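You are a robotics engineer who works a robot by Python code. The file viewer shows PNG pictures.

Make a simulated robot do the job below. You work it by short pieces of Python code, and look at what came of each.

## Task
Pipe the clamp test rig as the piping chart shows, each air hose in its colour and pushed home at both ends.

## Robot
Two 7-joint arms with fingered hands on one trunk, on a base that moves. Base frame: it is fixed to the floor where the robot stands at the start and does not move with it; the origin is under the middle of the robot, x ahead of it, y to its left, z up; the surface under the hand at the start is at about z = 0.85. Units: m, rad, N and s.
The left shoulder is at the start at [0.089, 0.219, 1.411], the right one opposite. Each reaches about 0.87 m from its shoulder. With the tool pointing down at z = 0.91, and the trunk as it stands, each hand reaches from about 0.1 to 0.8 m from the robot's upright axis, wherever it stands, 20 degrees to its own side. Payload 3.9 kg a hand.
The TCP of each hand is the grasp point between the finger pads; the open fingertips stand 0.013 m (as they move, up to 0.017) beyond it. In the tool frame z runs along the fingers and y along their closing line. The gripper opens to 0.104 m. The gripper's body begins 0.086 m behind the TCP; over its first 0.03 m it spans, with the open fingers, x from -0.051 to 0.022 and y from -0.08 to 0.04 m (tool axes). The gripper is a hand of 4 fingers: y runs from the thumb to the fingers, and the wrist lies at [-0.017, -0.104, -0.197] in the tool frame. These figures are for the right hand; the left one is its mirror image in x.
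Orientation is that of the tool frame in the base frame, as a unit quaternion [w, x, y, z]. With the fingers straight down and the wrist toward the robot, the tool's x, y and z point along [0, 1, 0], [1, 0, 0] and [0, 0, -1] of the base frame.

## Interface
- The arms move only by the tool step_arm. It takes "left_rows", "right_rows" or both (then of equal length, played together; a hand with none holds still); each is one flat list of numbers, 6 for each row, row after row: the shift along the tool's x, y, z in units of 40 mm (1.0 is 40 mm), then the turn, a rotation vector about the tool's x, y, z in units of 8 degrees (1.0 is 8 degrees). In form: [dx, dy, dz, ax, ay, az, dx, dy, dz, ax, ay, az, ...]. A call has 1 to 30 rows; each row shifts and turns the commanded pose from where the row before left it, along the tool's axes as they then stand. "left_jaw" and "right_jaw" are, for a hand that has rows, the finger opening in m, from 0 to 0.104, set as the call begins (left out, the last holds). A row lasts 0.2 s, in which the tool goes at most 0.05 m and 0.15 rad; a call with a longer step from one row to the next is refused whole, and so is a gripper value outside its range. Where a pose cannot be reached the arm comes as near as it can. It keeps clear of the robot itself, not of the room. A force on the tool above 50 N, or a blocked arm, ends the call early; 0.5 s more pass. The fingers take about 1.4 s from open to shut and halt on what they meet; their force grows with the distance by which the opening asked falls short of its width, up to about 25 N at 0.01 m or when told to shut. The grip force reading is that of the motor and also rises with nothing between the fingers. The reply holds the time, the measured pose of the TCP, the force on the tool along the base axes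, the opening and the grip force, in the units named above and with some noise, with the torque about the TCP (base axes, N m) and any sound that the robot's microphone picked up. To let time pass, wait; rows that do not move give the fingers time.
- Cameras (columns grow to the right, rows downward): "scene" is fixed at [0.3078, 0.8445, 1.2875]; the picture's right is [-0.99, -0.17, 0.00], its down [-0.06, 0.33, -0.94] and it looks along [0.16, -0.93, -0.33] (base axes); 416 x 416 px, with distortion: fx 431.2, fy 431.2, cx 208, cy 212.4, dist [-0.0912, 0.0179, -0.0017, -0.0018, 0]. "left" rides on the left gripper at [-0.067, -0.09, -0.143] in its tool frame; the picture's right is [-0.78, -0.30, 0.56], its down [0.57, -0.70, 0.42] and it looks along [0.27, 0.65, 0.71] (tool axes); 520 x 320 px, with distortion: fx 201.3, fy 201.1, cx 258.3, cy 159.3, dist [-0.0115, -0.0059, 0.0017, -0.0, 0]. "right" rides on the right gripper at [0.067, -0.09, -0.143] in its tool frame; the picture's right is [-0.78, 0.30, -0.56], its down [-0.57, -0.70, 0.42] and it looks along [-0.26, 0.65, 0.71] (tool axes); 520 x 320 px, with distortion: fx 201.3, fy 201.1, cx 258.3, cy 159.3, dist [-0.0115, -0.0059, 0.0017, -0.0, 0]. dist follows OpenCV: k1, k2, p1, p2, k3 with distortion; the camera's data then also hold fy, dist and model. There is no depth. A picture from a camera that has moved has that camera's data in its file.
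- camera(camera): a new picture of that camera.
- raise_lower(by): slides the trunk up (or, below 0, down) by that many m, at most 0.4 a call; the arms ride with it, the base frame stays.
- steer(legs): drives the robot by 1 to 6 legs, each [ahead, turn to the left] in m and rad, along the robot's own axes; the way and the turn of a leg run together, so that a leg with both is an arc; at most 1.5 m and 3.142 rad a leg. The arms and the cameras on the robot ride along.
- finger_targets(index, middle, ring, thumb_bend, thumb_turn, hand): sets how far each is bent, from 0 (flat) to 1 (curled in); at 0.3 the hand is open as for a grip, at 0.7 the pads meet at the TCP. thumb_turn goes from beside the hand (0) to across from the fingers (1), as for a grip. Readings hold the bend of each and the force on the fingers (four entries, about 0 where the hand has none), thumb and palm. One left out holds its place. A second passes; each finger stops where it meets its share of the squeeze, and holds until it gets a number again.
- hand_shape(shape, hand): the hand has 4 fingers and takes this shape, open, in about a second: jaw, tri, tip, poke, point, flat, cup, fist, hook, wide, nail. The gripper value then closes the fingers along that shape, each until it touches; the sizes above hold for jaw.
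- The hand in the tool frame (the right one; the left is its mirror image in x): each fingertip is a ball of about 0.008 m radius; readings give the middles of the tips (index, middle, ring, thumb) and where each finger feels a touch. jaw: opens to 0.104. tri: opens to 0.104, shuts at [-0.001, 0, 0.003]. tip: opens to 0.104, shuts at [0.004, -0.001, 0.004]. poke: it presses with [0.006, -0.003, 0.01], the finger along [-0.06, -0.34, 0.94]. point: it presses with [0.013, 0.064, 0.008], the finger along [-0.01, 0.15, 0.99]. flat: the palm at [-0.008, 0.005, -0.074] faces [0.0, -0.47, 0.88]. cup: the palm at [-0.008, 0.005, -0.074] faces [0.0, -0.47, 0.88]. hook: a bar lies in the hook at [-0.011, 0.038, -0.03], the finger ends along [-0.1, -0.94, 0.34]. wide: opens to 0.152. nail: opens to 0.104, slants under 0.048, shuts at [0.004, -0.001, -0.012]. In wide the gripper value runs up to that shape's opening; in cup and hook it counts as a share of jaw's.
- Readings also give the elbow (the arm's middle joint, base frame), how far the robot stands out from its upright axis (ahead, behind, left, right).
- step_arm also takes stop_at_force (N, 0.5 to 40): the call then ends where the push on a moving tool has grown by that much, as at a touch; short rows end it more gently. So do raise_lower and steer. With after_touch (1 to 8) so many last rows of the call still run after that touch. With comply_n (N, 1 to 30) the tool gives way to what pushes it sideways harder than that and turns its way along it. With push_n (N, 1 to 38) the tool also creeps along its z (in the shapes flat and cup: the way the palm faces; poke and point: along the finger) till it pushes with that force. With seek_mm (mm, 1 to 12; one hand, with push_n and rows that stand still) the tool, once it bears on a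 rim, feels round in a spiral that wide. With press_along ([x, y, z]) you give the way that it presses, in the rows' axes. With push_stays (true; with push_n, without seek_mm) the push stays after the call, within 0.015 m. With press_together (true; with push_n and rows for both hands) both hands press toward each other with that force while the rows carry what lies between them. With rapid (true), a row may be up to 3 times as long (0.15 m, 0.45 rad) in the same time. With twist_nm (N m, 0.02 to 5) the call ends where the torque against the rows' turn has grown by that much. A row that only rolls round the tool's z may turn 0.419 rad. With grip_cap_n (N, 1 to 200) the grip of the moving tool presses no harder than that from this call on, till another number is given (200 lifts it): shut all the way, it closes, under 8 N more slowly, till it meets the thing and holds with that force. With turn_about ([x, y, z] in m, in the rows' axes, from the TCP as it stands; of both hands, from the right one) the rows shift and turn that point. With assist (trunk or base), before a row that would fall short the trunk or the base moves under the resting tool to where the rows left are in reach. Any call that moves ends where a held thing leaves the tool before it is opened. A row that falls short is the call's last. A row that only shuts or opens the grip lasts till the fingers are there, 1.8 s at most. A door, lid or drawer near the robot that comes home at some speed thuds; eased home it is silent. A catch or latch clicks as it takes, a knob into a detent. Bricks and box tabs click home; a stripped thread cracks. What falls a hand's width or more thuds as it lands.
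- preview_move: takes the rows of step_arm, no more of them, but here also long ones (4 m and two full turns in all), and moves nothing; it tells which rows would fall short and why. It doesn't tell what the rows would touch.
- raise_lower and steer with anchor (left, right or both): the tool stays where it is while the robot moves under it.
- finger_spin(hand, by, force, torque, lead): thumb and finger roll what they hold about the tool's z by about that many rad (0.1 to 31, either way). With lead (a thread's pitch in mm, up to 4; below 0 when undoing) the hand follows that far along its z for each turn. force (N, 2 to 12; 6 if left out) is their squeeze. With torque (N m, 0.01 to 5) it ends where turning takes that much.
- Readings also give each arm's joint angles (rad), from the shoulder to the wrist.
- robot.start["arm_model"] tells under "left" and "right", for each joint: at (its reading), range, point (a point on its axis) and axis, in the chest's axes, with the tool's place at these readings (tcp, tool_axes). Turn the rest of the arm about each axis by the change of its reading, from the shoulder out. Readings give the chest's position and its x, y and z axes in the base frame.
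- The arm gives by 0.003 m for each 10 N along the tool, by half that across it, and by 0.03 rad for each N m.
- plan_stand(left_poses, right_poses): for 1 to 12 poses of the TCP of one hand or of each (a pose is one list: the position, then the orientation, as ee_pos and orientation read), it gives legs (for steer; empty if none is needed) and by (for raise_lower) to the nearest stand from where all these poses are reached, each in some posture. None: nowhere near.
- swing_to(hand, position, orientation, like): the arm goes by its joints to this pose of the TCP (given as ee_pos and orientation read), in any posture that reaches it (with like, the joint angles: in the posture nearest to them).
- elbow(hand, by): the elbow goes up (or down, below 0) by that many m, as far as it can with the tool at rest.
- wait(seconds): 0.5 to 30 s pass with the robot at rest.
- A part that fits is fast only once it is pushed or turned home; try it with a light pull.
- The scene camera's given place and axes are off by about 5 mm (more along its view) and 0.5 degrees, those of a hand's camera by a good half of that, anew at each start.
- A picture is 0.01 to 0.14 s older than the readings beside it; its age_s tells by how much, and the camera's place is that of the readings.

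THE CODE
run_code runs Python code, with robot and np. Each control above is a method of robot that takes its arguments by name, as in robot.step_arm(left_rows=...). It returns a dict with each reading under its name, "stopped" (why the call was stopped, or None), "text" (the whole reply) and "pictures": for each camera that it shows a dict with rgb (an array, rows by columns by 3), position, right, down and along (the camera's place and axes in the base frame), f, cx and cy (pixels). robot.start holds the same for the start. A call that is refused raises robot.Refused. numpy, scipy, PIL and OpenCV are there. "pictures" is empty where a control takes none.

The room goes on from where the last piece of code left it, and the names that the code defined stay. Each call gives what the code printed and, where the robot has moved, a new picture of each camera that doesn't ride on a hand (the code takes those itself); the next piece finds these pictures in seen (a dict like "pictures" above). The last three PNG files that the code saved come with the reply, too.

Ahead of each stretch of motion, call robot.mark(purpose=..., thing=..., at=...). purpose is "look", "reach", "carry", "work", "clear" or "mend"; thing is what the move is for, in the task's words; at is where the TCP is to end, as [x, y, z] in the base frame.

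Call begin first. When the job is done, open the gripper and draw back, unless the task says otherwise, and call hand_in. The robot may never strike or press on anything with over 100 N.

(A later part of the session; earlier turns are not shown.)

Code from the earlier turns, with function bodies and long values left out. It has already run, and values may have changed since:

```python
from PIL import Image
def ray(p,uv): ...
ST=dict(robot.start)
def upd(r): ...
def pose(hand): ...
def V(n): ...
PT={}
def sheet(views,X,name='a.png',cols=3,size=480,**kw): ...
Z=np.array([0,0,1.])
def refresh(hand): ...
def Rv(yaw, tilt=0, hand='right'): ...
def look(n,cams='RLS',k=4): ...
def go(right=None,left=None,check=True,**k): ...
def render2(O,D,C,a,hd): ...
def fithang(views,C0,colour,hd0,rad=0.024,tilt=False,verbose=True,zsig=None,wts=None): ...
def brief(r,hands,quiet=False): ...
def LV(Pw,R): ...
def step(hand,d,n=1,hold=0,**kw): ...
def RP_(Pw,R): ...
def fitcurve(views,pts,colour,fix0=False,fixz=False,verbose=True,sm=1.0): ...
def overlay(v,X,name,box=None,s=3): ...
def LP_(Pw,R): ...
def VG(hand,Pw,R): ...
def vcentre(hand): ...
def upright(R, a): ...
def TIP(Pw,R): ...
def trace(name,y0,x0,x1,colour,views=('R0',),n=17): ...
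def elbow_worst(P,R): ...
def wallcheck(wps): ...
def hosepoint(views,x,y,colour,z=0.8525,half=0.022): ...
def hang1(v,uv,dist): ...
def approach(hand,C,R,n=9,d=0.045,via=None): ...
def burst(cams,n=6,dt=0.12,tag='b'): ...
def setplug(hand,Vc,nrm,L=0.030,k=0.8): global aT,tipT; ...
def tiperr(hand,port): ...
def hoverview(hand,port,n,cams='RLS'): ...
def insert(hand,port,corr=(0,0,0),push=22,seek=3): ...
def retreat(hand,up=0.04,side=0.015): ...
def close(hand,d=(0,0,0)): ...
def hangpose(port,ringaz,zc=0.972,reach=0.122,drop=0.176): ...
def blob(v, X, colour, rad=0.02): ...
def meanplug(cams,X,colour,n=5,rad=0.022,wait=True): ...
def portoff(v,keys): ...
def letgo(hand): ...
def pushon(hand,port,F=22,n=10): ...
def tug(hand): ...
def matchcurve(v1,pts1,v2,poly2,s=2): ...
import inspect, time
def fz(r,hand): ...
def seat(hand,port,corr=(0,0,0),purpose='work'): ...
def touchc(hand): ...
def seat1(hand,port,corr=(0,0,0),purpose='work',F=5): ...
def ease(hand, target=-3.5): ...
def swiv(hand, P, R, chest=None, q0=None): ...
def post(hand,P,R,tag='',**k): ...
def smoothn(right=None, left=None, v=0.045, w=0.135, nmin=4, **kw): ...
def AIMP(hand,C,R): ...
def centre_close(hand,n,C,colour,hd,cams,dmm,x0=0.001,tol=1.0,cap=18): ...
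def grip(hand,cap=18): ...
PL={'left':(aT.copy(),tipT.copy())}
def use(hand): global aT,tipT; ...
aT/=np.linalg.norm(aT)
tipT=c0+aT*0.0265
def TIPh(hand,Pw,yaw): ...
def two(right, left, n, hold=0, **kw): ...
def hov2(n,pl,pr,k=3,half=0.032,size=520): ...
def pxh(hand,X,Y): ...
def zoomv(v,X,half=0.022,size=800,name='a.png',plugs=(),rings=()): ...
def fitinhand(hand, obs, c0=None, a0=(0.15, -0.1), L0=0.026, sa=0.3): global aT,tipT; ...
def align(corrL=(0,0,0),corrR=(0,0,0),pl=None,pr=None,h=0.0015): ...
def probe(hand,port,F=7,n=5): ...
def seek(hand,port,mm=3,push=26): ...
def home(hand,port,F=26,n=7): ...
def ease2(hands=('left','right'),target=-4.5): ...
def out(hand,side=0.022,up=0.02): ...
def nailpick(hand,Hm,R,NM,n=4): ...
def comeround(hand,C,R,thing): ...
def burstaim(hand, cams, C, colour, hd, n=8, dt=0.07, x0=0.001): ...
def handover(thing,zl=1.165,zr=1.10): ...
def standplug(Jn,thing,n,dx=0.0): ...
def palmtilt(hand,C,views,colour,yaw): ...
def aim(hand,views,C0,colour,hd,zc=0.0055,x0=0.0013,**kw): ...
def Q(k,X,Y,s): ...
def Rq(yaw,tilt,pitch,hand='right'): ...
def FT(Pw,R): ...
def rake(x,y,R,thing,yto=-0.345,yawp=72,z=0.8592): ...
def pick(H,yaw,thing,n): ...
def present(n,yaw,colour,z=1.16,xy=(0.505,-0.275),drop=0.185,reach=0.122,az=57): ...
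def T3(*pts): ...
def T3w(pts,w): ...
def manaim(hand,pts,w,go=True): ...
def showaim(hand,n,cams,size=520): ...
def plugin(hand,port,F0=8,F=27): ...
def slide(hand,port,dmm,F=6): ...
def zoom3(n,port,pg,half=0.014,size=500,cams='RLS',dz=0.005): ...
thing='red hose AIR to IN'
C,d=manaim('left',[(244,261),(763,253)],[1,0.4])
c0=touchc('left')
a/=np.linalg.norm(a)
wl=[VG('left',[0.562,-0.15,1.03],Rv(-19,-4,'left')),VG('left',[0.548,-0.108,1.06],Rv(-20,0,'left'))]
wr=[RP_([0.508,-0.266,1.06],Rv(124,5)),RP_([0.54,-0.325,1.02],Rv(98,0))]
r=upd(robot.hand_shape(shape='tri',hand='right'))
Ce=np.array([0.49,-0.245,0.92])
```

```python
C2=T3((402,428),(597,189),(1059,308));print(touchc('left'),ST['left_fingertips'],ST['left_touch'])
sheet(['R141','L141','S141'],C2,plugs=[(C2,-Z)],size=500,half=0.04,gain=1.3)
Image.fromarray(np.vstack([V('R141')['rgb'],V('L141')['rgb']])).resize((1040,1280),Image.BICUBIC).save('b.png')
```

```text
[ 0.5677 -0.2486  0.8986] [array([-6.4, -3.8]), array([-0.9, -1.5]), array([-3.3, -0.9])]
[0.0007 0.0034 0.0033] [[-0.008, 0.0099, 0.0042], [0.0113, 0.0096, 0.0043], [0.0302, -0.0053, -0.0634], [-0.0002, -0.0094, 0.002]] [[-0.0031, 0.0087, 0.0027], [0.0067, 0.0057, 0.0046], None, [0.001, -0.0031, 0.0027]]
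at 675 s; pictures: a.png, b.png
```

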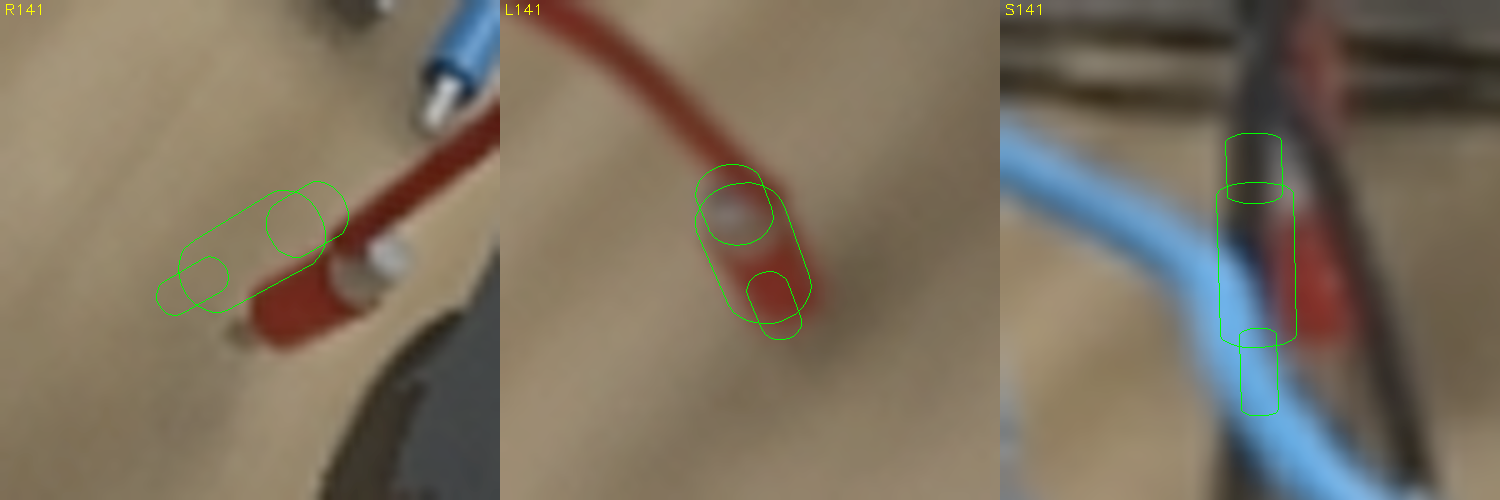

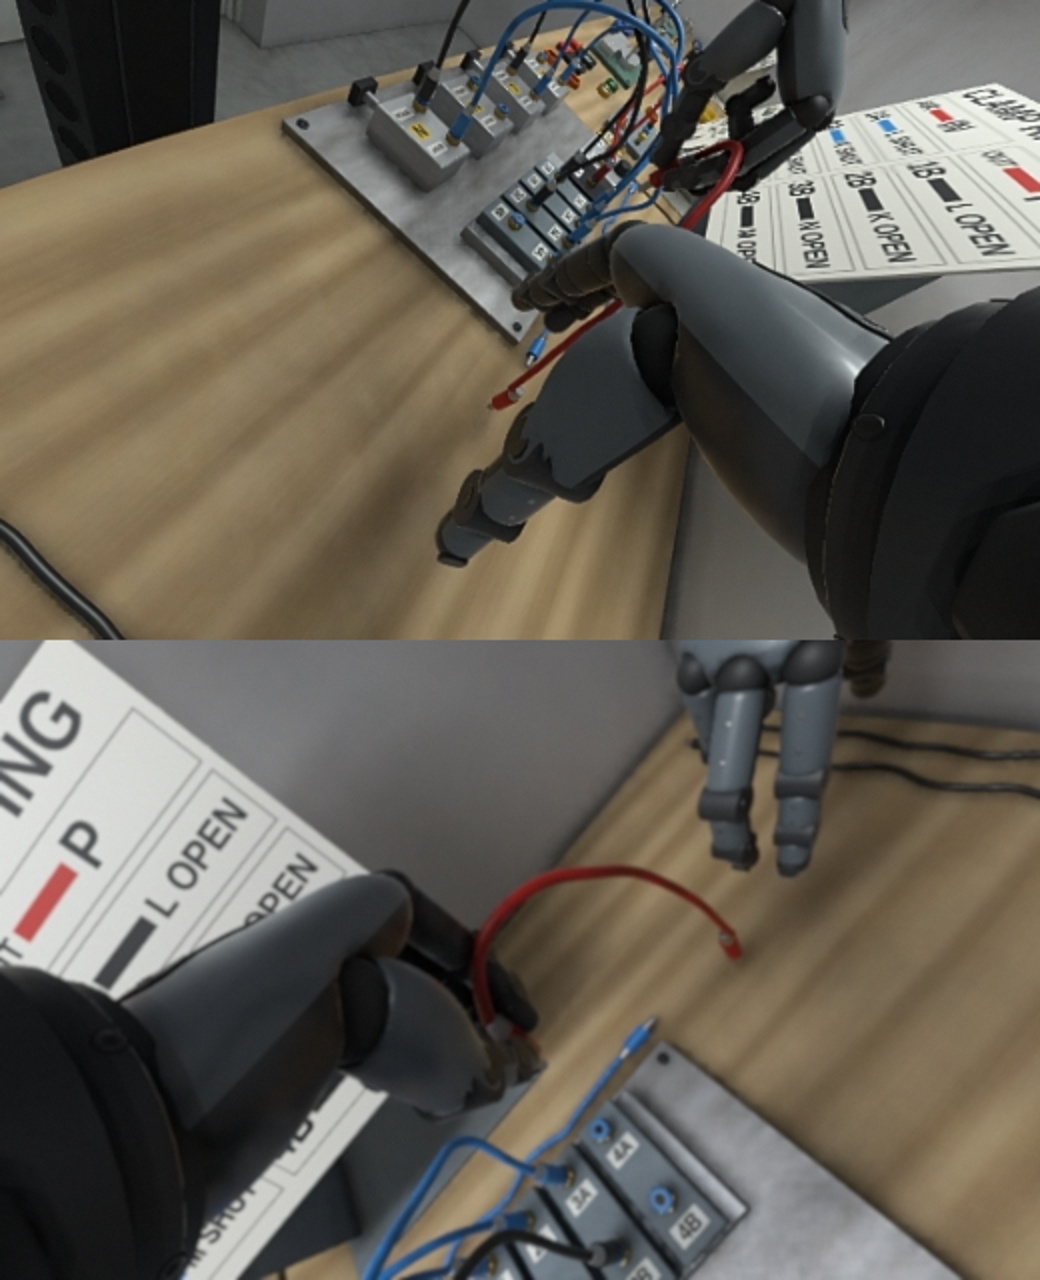

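```python
for i in range(3):
    look(142+i,'RL',1);time.sleep(0.17)
sheet(['R142','R143','R144','L142','L143','L144'],C2,size=400,half=0.05,gain=1.3,rings=[C2])
```

```text
at 679 s; pictures: a.png
```

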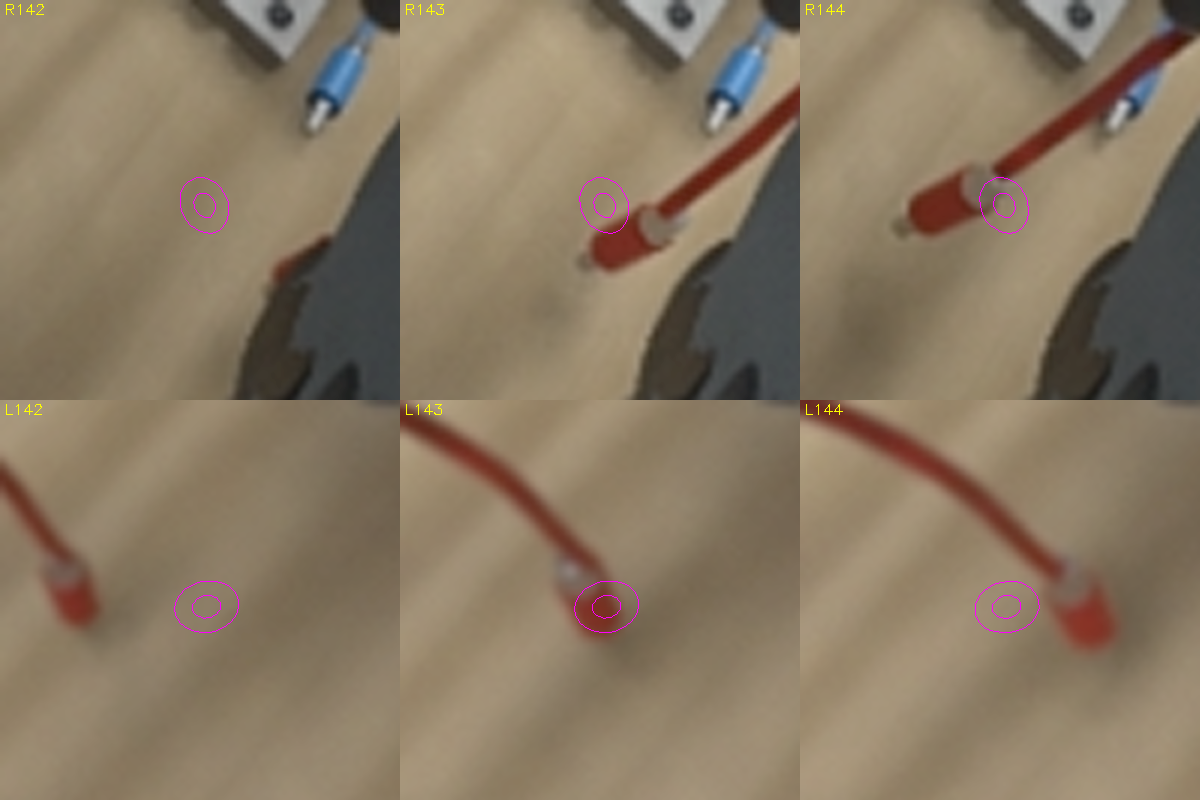

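```python
A=T3((622,244),(592,604));B=T3((945,204),(1084,613))
pts=[]
for i in range(6):
    look(145,'RL',1)
    bR=blob('R145',C2,'red',0.045);bL=blob('L145',C2,'red',0.045)
    print(bR,bL)
sheet(['R145','L145'],C2,size=400,half=0.05,gain=1.3,rings=[C2])
```

```text
[ 0.5772 -0.2501  0.8911] [array([-1.4, -0.6]), array([-1.5, -0.8])]
[ 0.5543 -0.2575  0.8939] [array([-0.6, -0.3]), array([-0.6, -0.3])]
[251.1929 202.5543] [356.6165 152.7398]
[246.6959 200.8603] [362.5542 153.3185]
[242.4746 198.9522] [367.895  153.6062]
[239.7103 197.6041] [370.8474 154.1936]
[238.954  196.9911] [370.8873 154.5582]
[240.0364 197.1294] [368.4384 154.7374]
at 683 s; pictures: a.png
```

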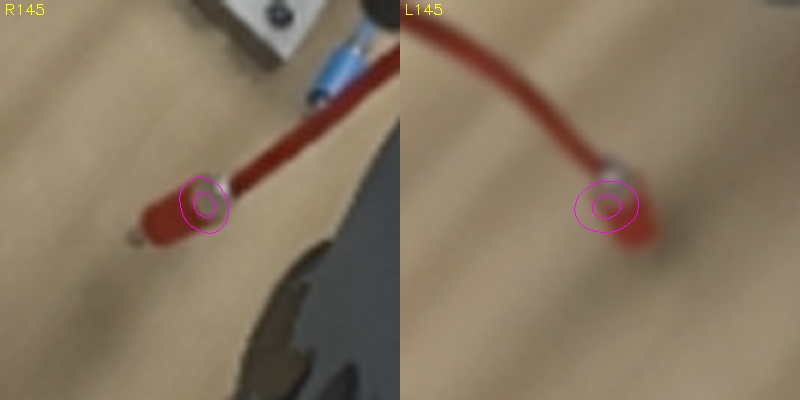

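```python
Ce,RR=standplug(np.array([0.577,-0.251,0.9165]),'second plug of the '+thing,146)
time.sleep(1.0);look(147,'RLS',1)
sheet(['R146','R147','L147','S147'],Ce,plugs=[(Ce,-Z)],size=450,half=0.04,gain=1.4,cols=4);print(ST['left_opening'] if 'left_opening' in ST else '',ST['left_finger forces'])
```

```text
worst elbow y -0.443 wrist y -0.431 reach 0.573 0.596
  rows 20
0.0035 [12.8, 15.6, 0.0, 0.1, 16.6, 0.1]
at 694 s; pictures: scene, a.png
```

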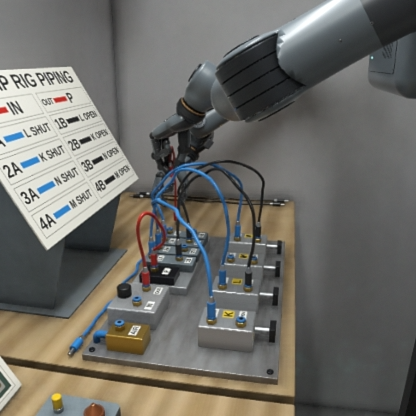

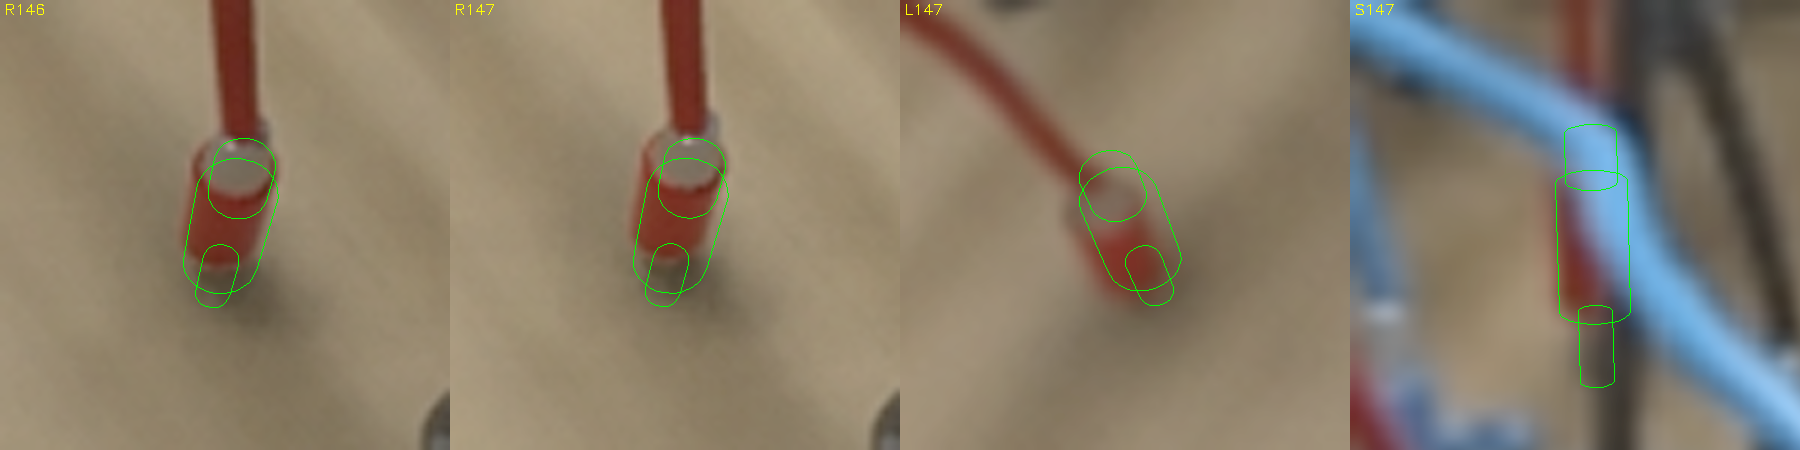

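```python
C=T3w([(676,193),(1118,236)],[1,0.5]);print(C)
C,a=fithang(['R147','L147'],C,'red',[0,0.05,1],tilt=True,rad=0.018)
sheet(['R147','L147','S147'],C,plugs=[(C,a)],size=450,half=0.04,gain=1.4)
t=palmtilt('right',C,['R147','L147'],'red',25)
```

```text
[ 0.5777 -0.2475  0.8818]
hang [ 0.5784 -0.2475  0.8809] [-0.0025 -0.0125 -0.9999] [-0.07  0.2   0.98] cost 15.5
[[ 0.5784 -0.2475  0.9019]
 [ 0.5762 -0.2394  0.9407]
 [ 0.5739 -0.2301  0.9794]
 [ 0.5677 -0.223   1.0284]] length 0.13
  hose offset at the palm 15.8 tilt -6.7
at 694 s; pictures: a.png
```

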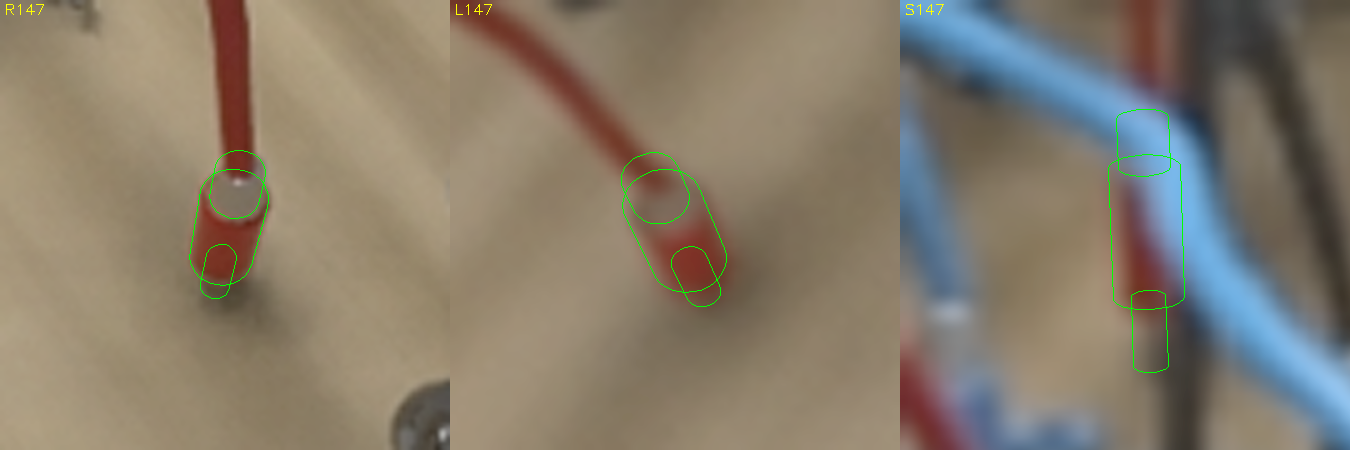

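```python
RR=Rv(25,-9);C[2]=0.880
w=[AIMP('right',C-RR[:,0]*0.024+Z*0.005,RR),AIMP('right',C,RR)]
robot.mark(purpose='reach',thing='second plug of the '+thing,at=[float(x) for x in w[-1][0]]);smoothn(right=w,v=0.03,hold=2)
showaim('right',148,'RLS',size=500)
```

```text
rows 4
  ELBOW near wall 0.507
at 695 s; pictures: scene, a.png
```

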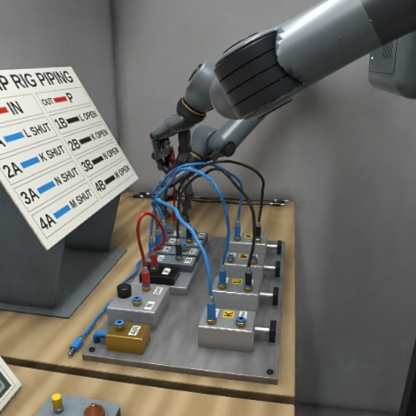

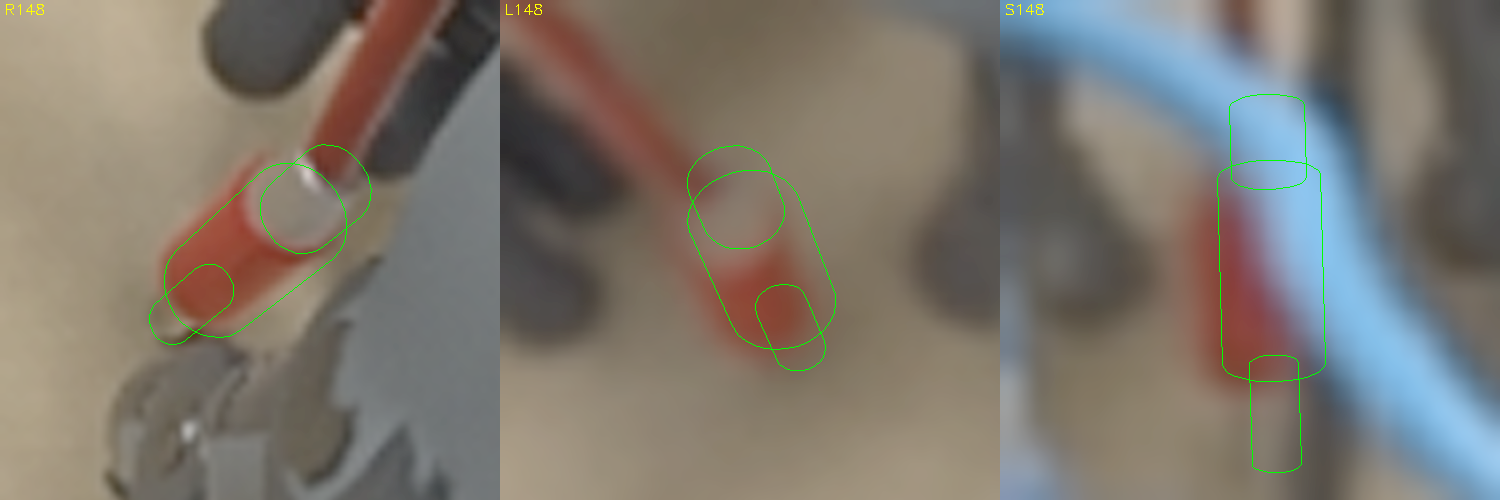

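```python
C,dmm=burstaim('right','RL',C,'red',[-0.07,0.2,0.98],n=6,dt=0.06)
sheet(['Rb0','Rb3','Lb0','Lb3'],C,plugs=[(C,-Z)],size=400,half=0.03,gain=1.6,cols=4)
```

```text
[[1.5 1.7 1.5 1.3 1.3 1.7]
 [4.  3.7 3.9 4.2 4.1 3.7]
 [6.1 5.8 5.7 6.6 6.2 5.6]]
  mean [1.5 4.  6. ] shift (tool) [2.8 3.5 0.5]
at 695 s; pictures: a.png
```

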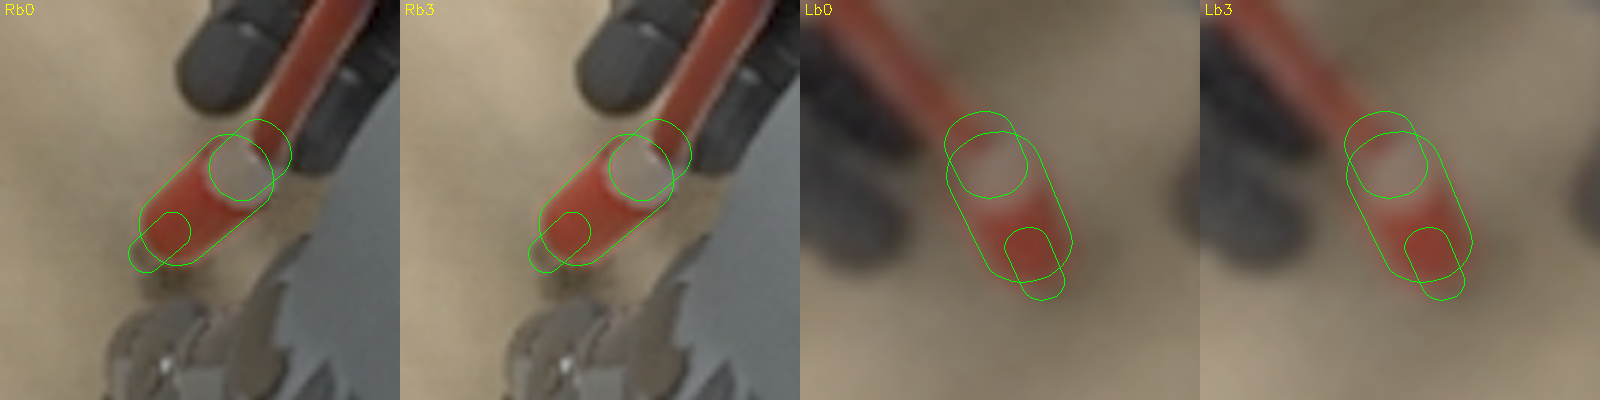

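```python
step('right',dmm*0.001,n=1,hold=2);showaim('right',149,'RLS',size=500)
C,dmm=burstaim('right','RL',C,'red',[-0.07,0.2,0.98],n=2,dt=0.06)
```

```text
696.0 right [0.5804, -0.2441, 0.8851] F [-0.3, 0.6, 0.7] open 0.0329 grip 0.2 ff [0.1, 0.0, 0.1, 0.1, 0.0, 0.0]
[[-2.7 -1.7]
 [-0.8 -2.1]
 [ 7.8  5.9]]
  mean [-2.2 -1.4  6.8] shift (tool) [-0.9 -1.9  1.3]
at 697 s; pictures: scene, a.png
```

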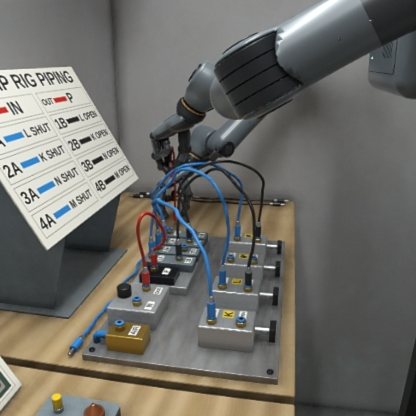

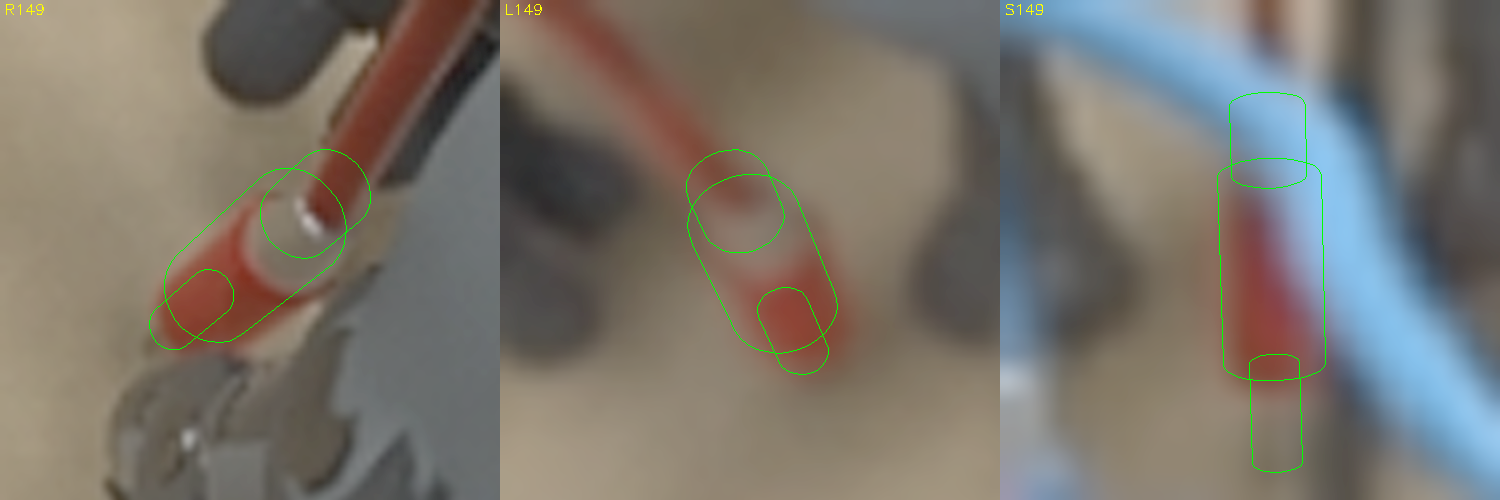

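```python
upd(robot.wait(seconds=2.5));C,dmm=burstaim('right','RL',C,'red',[-0.07,0.2,0.98],n=8,dt=0.07)
```

```text
[[-2.8 -2.8 -2.8 -2.5 -2.7 -2.6 -3.3 -2.9]
 [-0.8 -0.8 -0.9 -1.2 -1.  -1.  -0.2 -0.7]
 [ 7.7  7.3  7.2  6.6  7.   7.   8.3  7.5]]
  mean [-2.8 -0.8  7.3] shift (tool) [-1.5 -1.3  1.8]
at 699 s; pictures: scene
```

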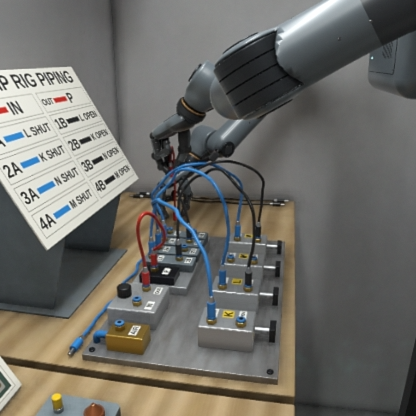

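```python
D=[dmm]
for i in range(2):
    upd(robot.wait(seconds=0.5));C,dmm=burstaim('right','RL',C,'red',[-0.07,0.2,0.98],n=2,dt=0.0);D.append(dmm)
print(np.round(D,1));showaim('right',150,'RLS',size=450)
```

```text
[[-2.8 -2.8]
 [-0.8 -0.8]
 [ 7.4  7.3]]
  mean [-2.8 -0.8  7.4] shift (tool) [-1.5 -1.3  1.9]
[[-2.7 -3.1]
 [-0.9 -0.3]
 [ 7.1  8.3]]
  mean [-2.9 -0.6  7.7] shift (tool) [-1.6 -1.1  2.2]
[[-0.7 -1.6 -2. ]
 [-0.7 -1.6 -2.1]
 [-0.5 -1.6 -2.4]]
at 700 s; pictures: scene, a.png
```

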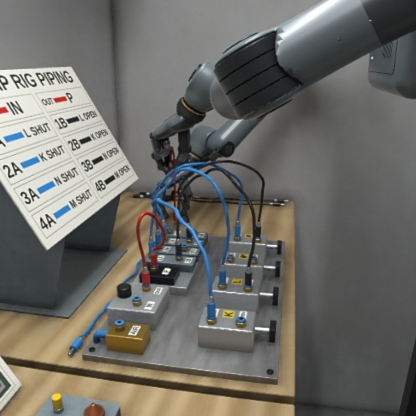

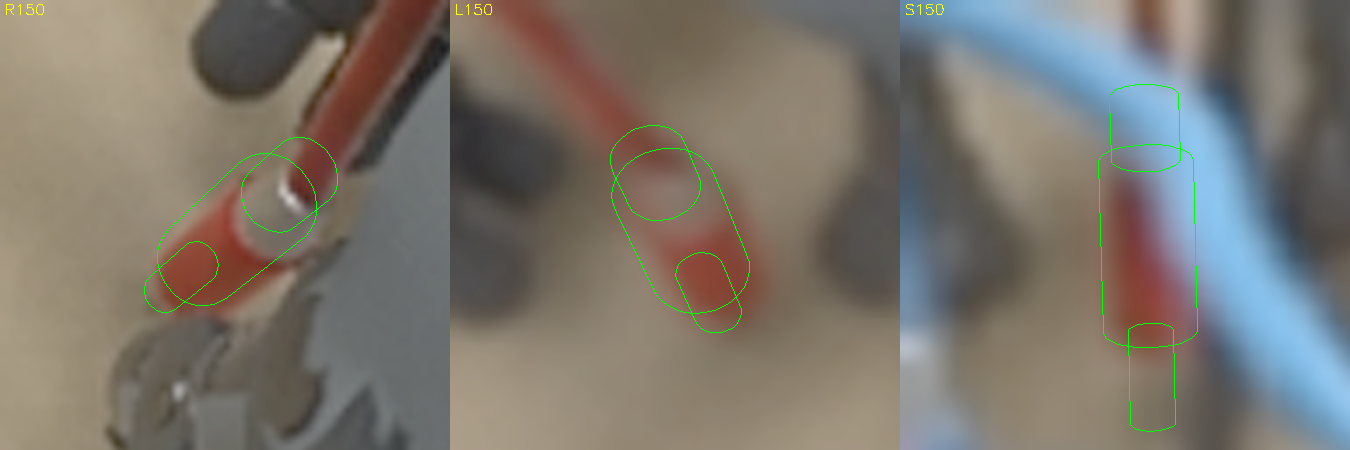

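```python
step('right',D[1]*0.001,n=1,hold=2);C,dmm=burstaim('right','RL',C,'red',[-0.07,0.2,0.98],n=2,dt=0.0)
P,R=pose('right');d=R.T@dmm
if abs(d[0])<1.0 and abs(d[1])<3: grip('right');print(touchc('right'))
showaim('right',151,'RLS',size=450)
```

```text
701.2 right [0.5788, -0.2473, 0.8826] F [0.7, -0.9, -0.6] open 0.0329 grip 0.0 ff [0.0, 0.0, 0.1, 0.1, 0.0, 0.1]
[[-0.8 -0.8]
 [-0.7 -0.7]
 [ 4.3  4. ]]
  mean [-0.8 -0.7  4.2] shift (tool) [ 0.5 -1.2 -1.3]
  703.3 right [0.5789, -0.2471, 0.8826] F [-0.1, -0.5, -0.1] open 0.0039 grip 17.7 ff [9.6, 8.3, 0.1, 0.0, 16.2, 0.1]
  tips [[0.0075, 0.0088, 0.0037], [-0.0105, 0.0071, 0.0044], [-0.0003, -0.0109, 0.0023]] touch [[0.0042, 0.0052, 0.0029], [-0.0061, 0.0042, 0.0053], None, [0.0001, -0.0055, 0.0029]]
[-0.0006  0.0009  0.0037]
at 703 s; pictures: scene, a.png
```

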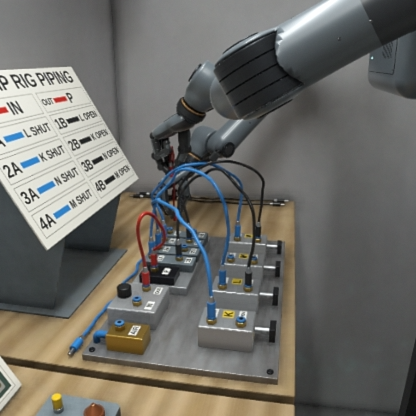

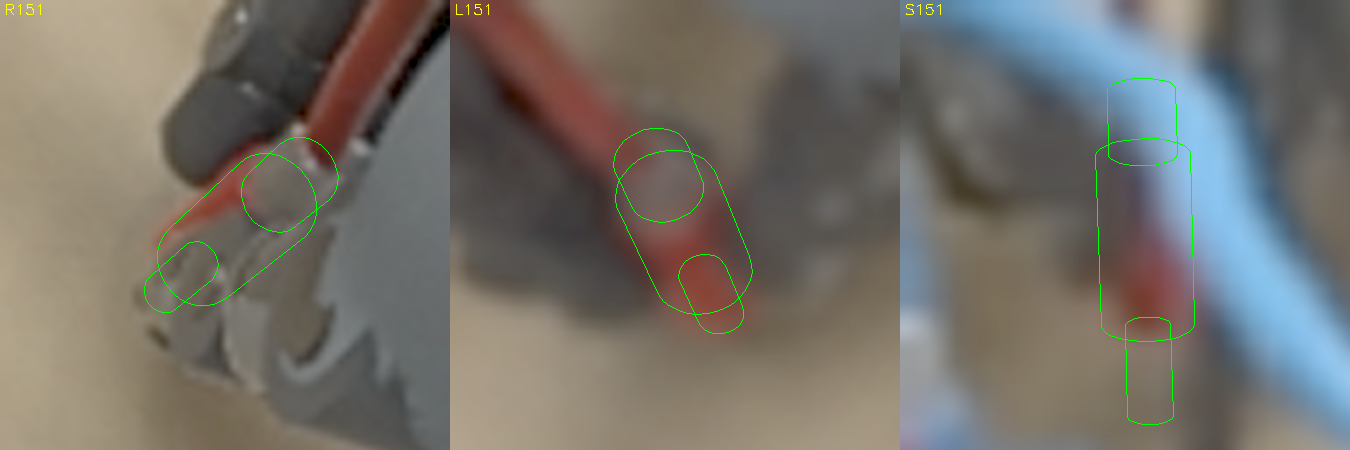

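```python
c0=touchc('right');a=np.array([-0.16,-0.07,1]);a/=np.linalg.norm(a);PL['right']=(a,c0+a*0.0255)
ims=[np.array(Image.fromarray(V(v)['rgb']).resize((1040,640),Image.BICUBIC)) for v in('L134','R141')]
Image.fromarray(np.vstack(ims)).save('a.png')
Image.fromarray(V('S134')['rgb'][140:390,90:320]).resize((920,1000),Image.BICUBIC).save('b.png')
```

```text
at 703 s; pictures: a.png, b.png
```

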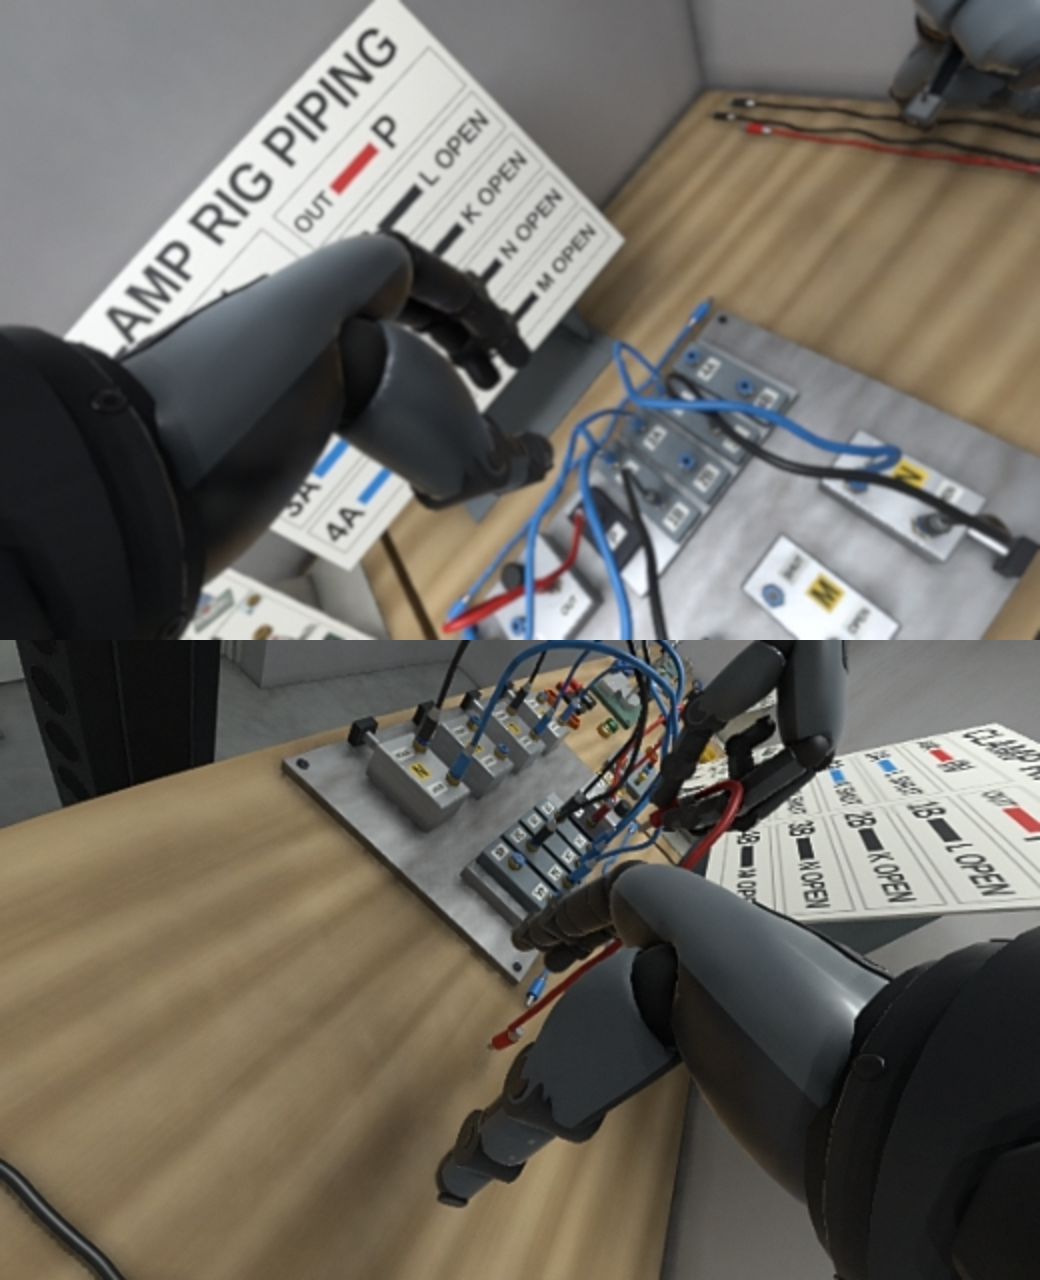

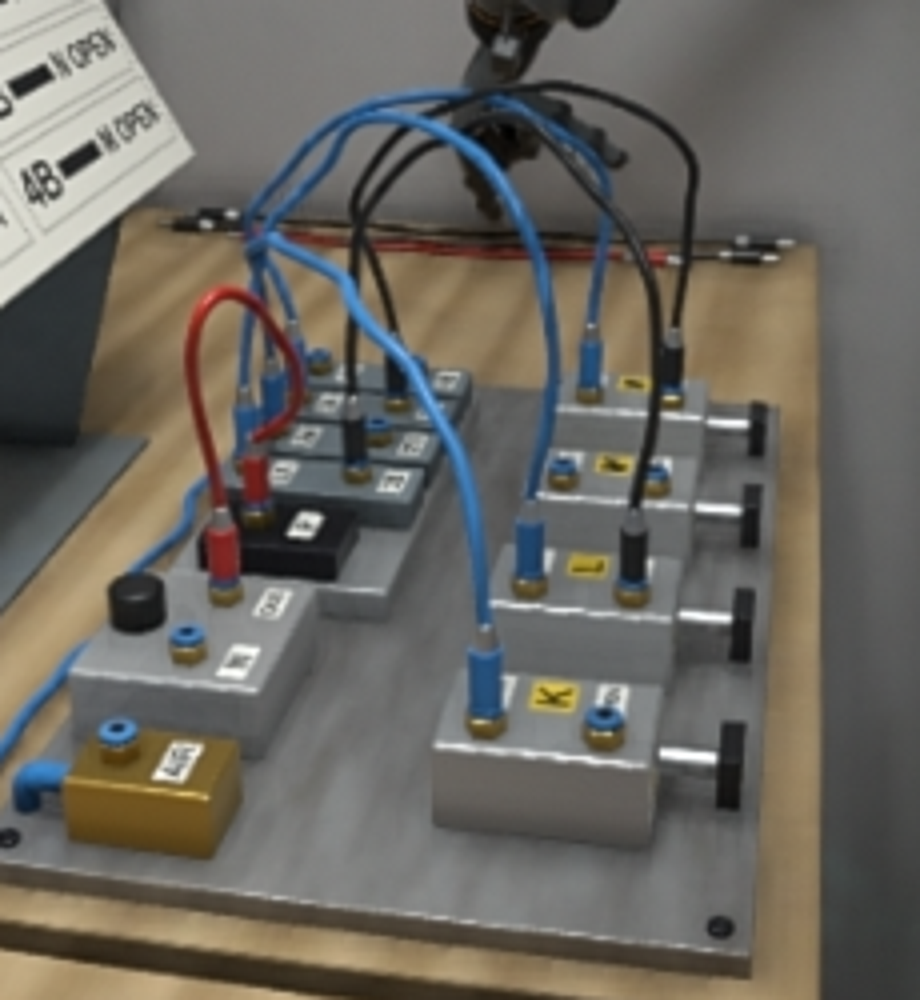

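```python
def onplane(v,uv,A,B):
    p=V(v);d=ray(p,uv);n=np.cross(B-A,Z);t=((A-p['position'])@n)/(d@n);return p['position']+d*t
sc=lambda X,Y:(90+(X+.5)/4-.5,140+(Y+.5)/4-.5)
tr={'2A-KS':('2A','KS','blue',[(267,360),(262,290),(265,240),(335,272),(400,355),(450,440),(475,530),(485,620)]),
'1A-LS':('1A','LS','blue',[(246,390),(255,270),(310,170),(385,113),(480,160),(535,260),(553,380),(535,490)]),
'1B-LO':('1B','LO','black',[(352,395),(355,260),(410,170),(500,115),(580,165),(640,260),(655,380),(637,505)]),
'3A-NS':('3A','NS','blue',[(293,320),(255,225),(310,145),(390,100),(490,100),(570,140),(607,200),(593,320)]),
'3B-NO':('3B','NO','black',[(393,330),(358,215),(400,135),(480,95),(570,88),(660,120),(692,190),(677,325)]),
'OUT-P':('OUT','P','red',[(220,510),(198,430),(192,350),(225,292),(275,320),(298,375),(285,420),(255,445)])}
ARCH={}
for k,(a_,b_,col,ps) in tr.items():
    A,B=PT[a_],PT[b_]
    if k=='OUT-P': X0=np.array([A+Z*0.035,A+[0.01,0.005,0.08],A+[0.012,0,0.12],(A+B)/2+[0,0.01,0.14],B+[-0.02,0.01,0.12],B+[-0.025,0,0.085],B+[-0.015,0,0.055],B+Z*0.035])
    else: X0=np.array([onplane('S134',sc(*q),A,B) for q in ps]);X0[0]=A+Z*0.035;X0[-1]=B+Z*0.035
    print(k);print(X0.round(3).tolist())
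    ARCH[k]=X0
```

```text
2A-KS
[[0.552, 0.015, 0.946], [0.559, 0.005, 0.979], [0.553, 0.014, 1.011], [0.488, 0.122, 1.033], [0.442, 0.198, 1.025], [0.412, 0.248, 1.011], [0.399, 0.27, 0.985], [0.393, 0.279, 0.95]]
1A-LS
[[0.553, 0.061, 0.946], [0.542, 0.069, 1.013], [0.506, 0.093, 1.072], [0.464, 0.121, 1.108], [0.416, 0.153, 1.097], [0.39, 0.17, 1.06], [0.381, 0.176, 1.009], [0.391, 0.17, 0.95]]
1B-LO
[[0.495, 0.063, 0.946], [0.493, 0.065, 1.02], [0.46, 0.088, 1.073], [0.412, 0.122, 1.11], [0.374, 0.15, 1.096], [0.347, 0.169, 1.062], [0.338, 0.176, 1.012], [0.345, 0.171, 0.95]]
3A-NS
[[0.551, -0.031, 0.946], [0.571, -0.028, 1.005], [0.539, -0.032, 1.051], [0.496, -0.037, 1.076], [0.443, -0.043, 1.077], [0.4, -0.049, 1.055], [0.379, -0.051, 1.022], [0.387, -0.05, 0.95]]
3B-NO
[[0.493, -0.029, 0.946], [0.512, -0.027, 1.014], [0.489, -0.03, 1.059], [0.447, -0.035, 1.081], [0.4, -0.041, 1.085], [0.352, -0.048, 1.068], [0.334, -0.05, 1.03], [0.341, -0.049, 0.95]]
OUT-P
[[0.526, 0.192, 0.946], [0.536, 0.197, 0.991], [0.538, 0.192, 1.031], [0.529, 0.164, 1.051], [0.512, 0.127, 1.032], [0.507, 0.117, 0.997], [0.517, 0.117, 0.967], [0.532, 0.117, 0.947]]
at 703 s; pictures: none, as the robot has not moved
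```

```python
for h_ in('left','right'):
    P,R=refresh(h_);print(h_,P+R@PL[h_][1])
wl=[TIPh('left',p,y) for p,y in(([0.555,-0.09,1.105],-20),([0.572,-0.005,1.135],-18),([0.578,0.14,1.13],-15),([0.572,0.28,1.10],-12),([0.552,0.38,1.05],-10),([0.542,0.385,0.995],-10))]
wr=[TIPh('right',p,y) for p,y in(([0.585,-0.24,0.96],25),([0.59,-0.17,1.06],25),([0.588,-0.03,1.10],27),([0.582,0.115,1.095],30),([0.545,0.235,1.05],30),(PT['IN']+Z*0.008,30))]
robot.mark(purpose='carry',thing=thing,at=[float(x) for x in wr[-1][0]])
two(wr,wl,30,dur=[1.1,1.0,1.0,1.0,1.0,1.2],dry=True)
```

```text
left [ 0.548  -0.1042  1.0166]
right [ 0.579  -0.2471  0.8548]
   right max step 0.04 0.019
   worst elbow -0.47
   left max step 0.039 0.045
   plug distance [0.22 0.22 0.21 0.19 0.18 0.17 0.17 0.15 0.15 0.16]
every row is in reach
left fingertips at the last pose, as now bent (base frame): [[0.548, 0.375, 1.025], [0.55, 0.394, 1.022], [0.536, 0.426, 1.085], [0.531, 0.387, 1.024]]
right fingertips at the last pose, as now bent (base frame): [[0.528, 0.253, 0.947], [0.536, 0.236, 0.943], [0.535, 0.202, 1.002], [0.515, 0.236, 0.946]]
at 703 s; pictures: scene
```

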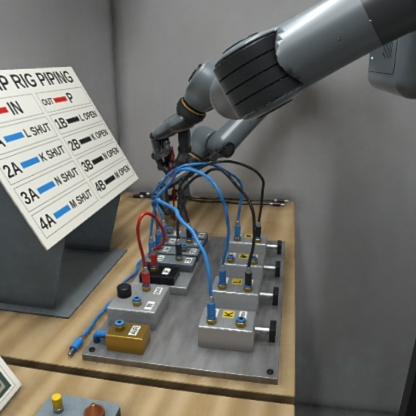

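```python
wl=[TIPh('left',p,y) for p,y in(([0.56,-0.08,1.095],-20),([0.575,0.005,1.125],-18),([0.58,0.145,1.125],-15),([0.572,0.285,1.10],-12),([0.552,0.385,1.05],-10),([0.542,0.388,0.995],-10))]
wr=[TIPh('right',p,y) for p,y in(([0.598,-0.235,0.955],28),([0.606,-0.165,1.045],32),([0.598,-0.03,1.09],32),([0.586,0.115,1.09],30),([0.545,0.237,1.05],30),(PT['IN']+Z*0.008,30))]
if wallcheck(wr)>-0.463:
    r=two(wr,wl,30,dur=[1.1,1.0,1.0,1.0,1.0,1.25]);upd(robot.wait(seconds=0.5));hov2(152,None,'IN')
```

```text
worst elbow y -0.455 wrist y -0.333 reach 0.467 0.588
   right max step 0.041 0.023
   worst elbow -0.458
   left max step 0.038 0.045
   plug distance [0.22 0.22 0.21 0.19 0.18 0.18 0.17 0.15 0.15 0.16]
  709.8 right [0.5248, 0.2416, 0.9484] F [-1.3, 1.9, 0.2] open 0.0008 grip 17.8 ff [11.7, 11.0, 0.0, 0.1, 17.6, 0.1]
  709.8 left [0.5396, 0.3897, 1.0282] F [0.1, -0.3, -0.5] open 0.0034 grip 18.1 ff [12.6, 15.2, 0.1, 0.0, 16.0, 0.1]
   err right [-1.5 -0.6  0.5]
   err left [0.4 0.  2.1]
right tip-port mm [-1.8 -0.9  8.5] touch centre [0.1 2.  4.5] [11.7, 10.9, 0.0, 0.1, 17.6, 0.0]
at 710 s; pictures: scene, b.png
```

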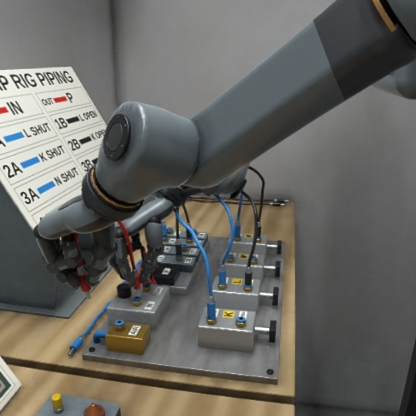

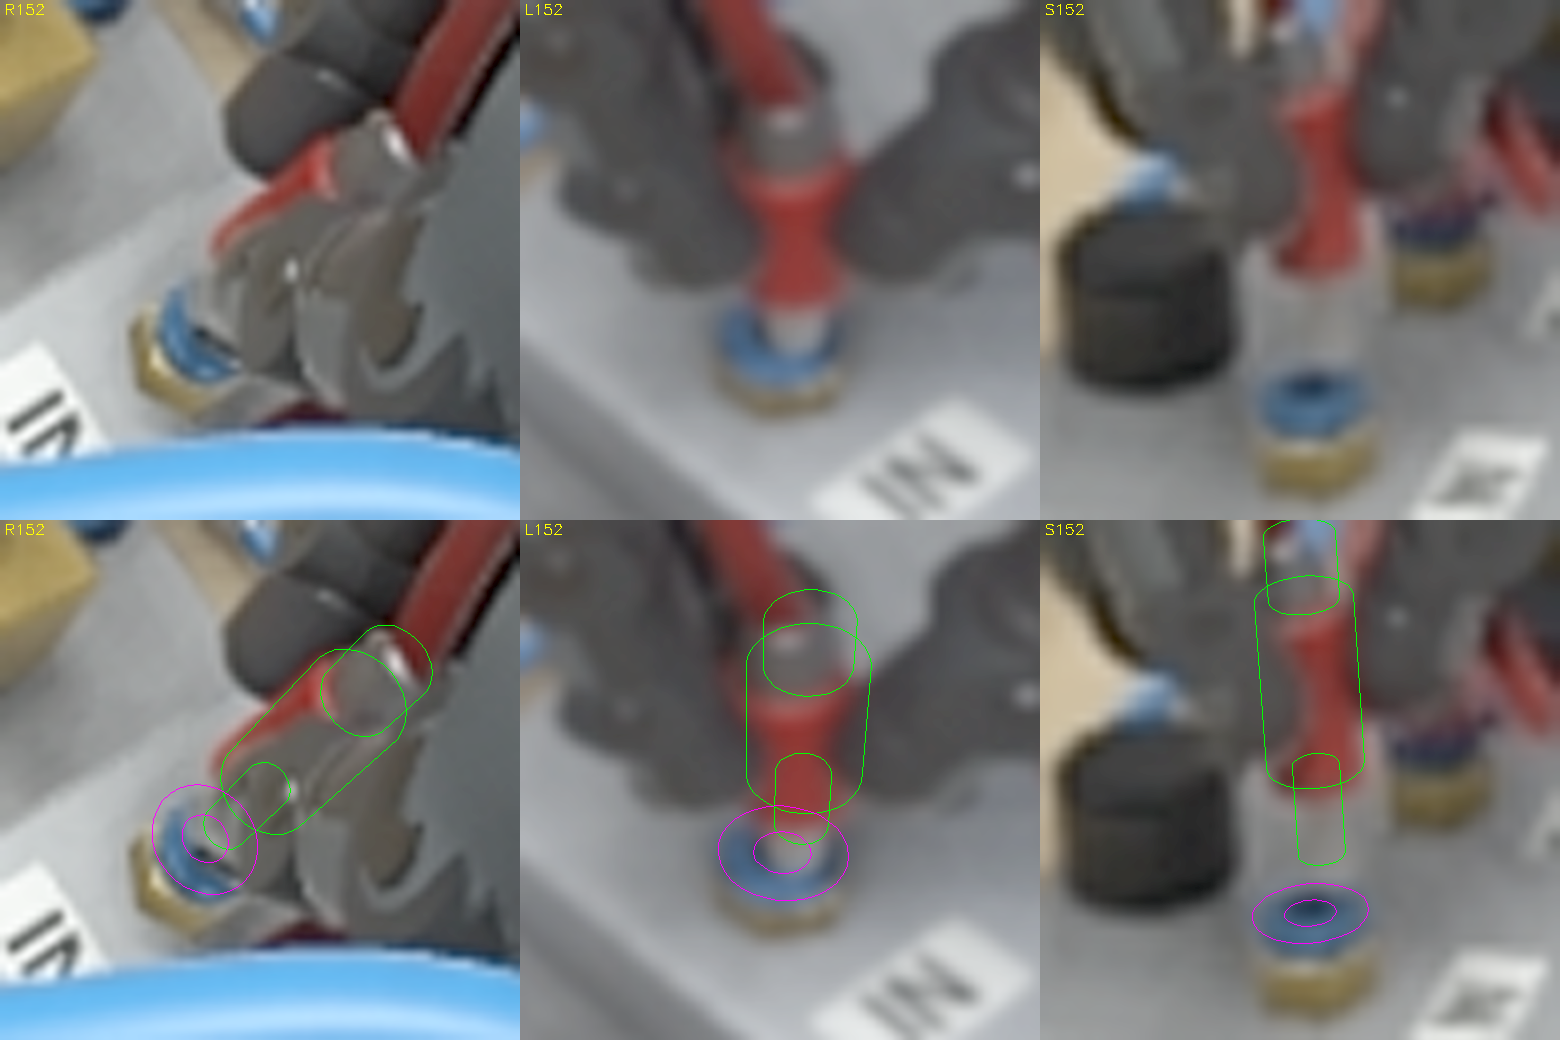

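```python
use('right');P,R=refresh('right');pg=[(P+R@(tipT-aT*0.025),R@aT)]
zoom3(152,'IN',pg,half=0.028,size=560,dz=0.022)
```

```text
at 710 s; pictures: a.png
```

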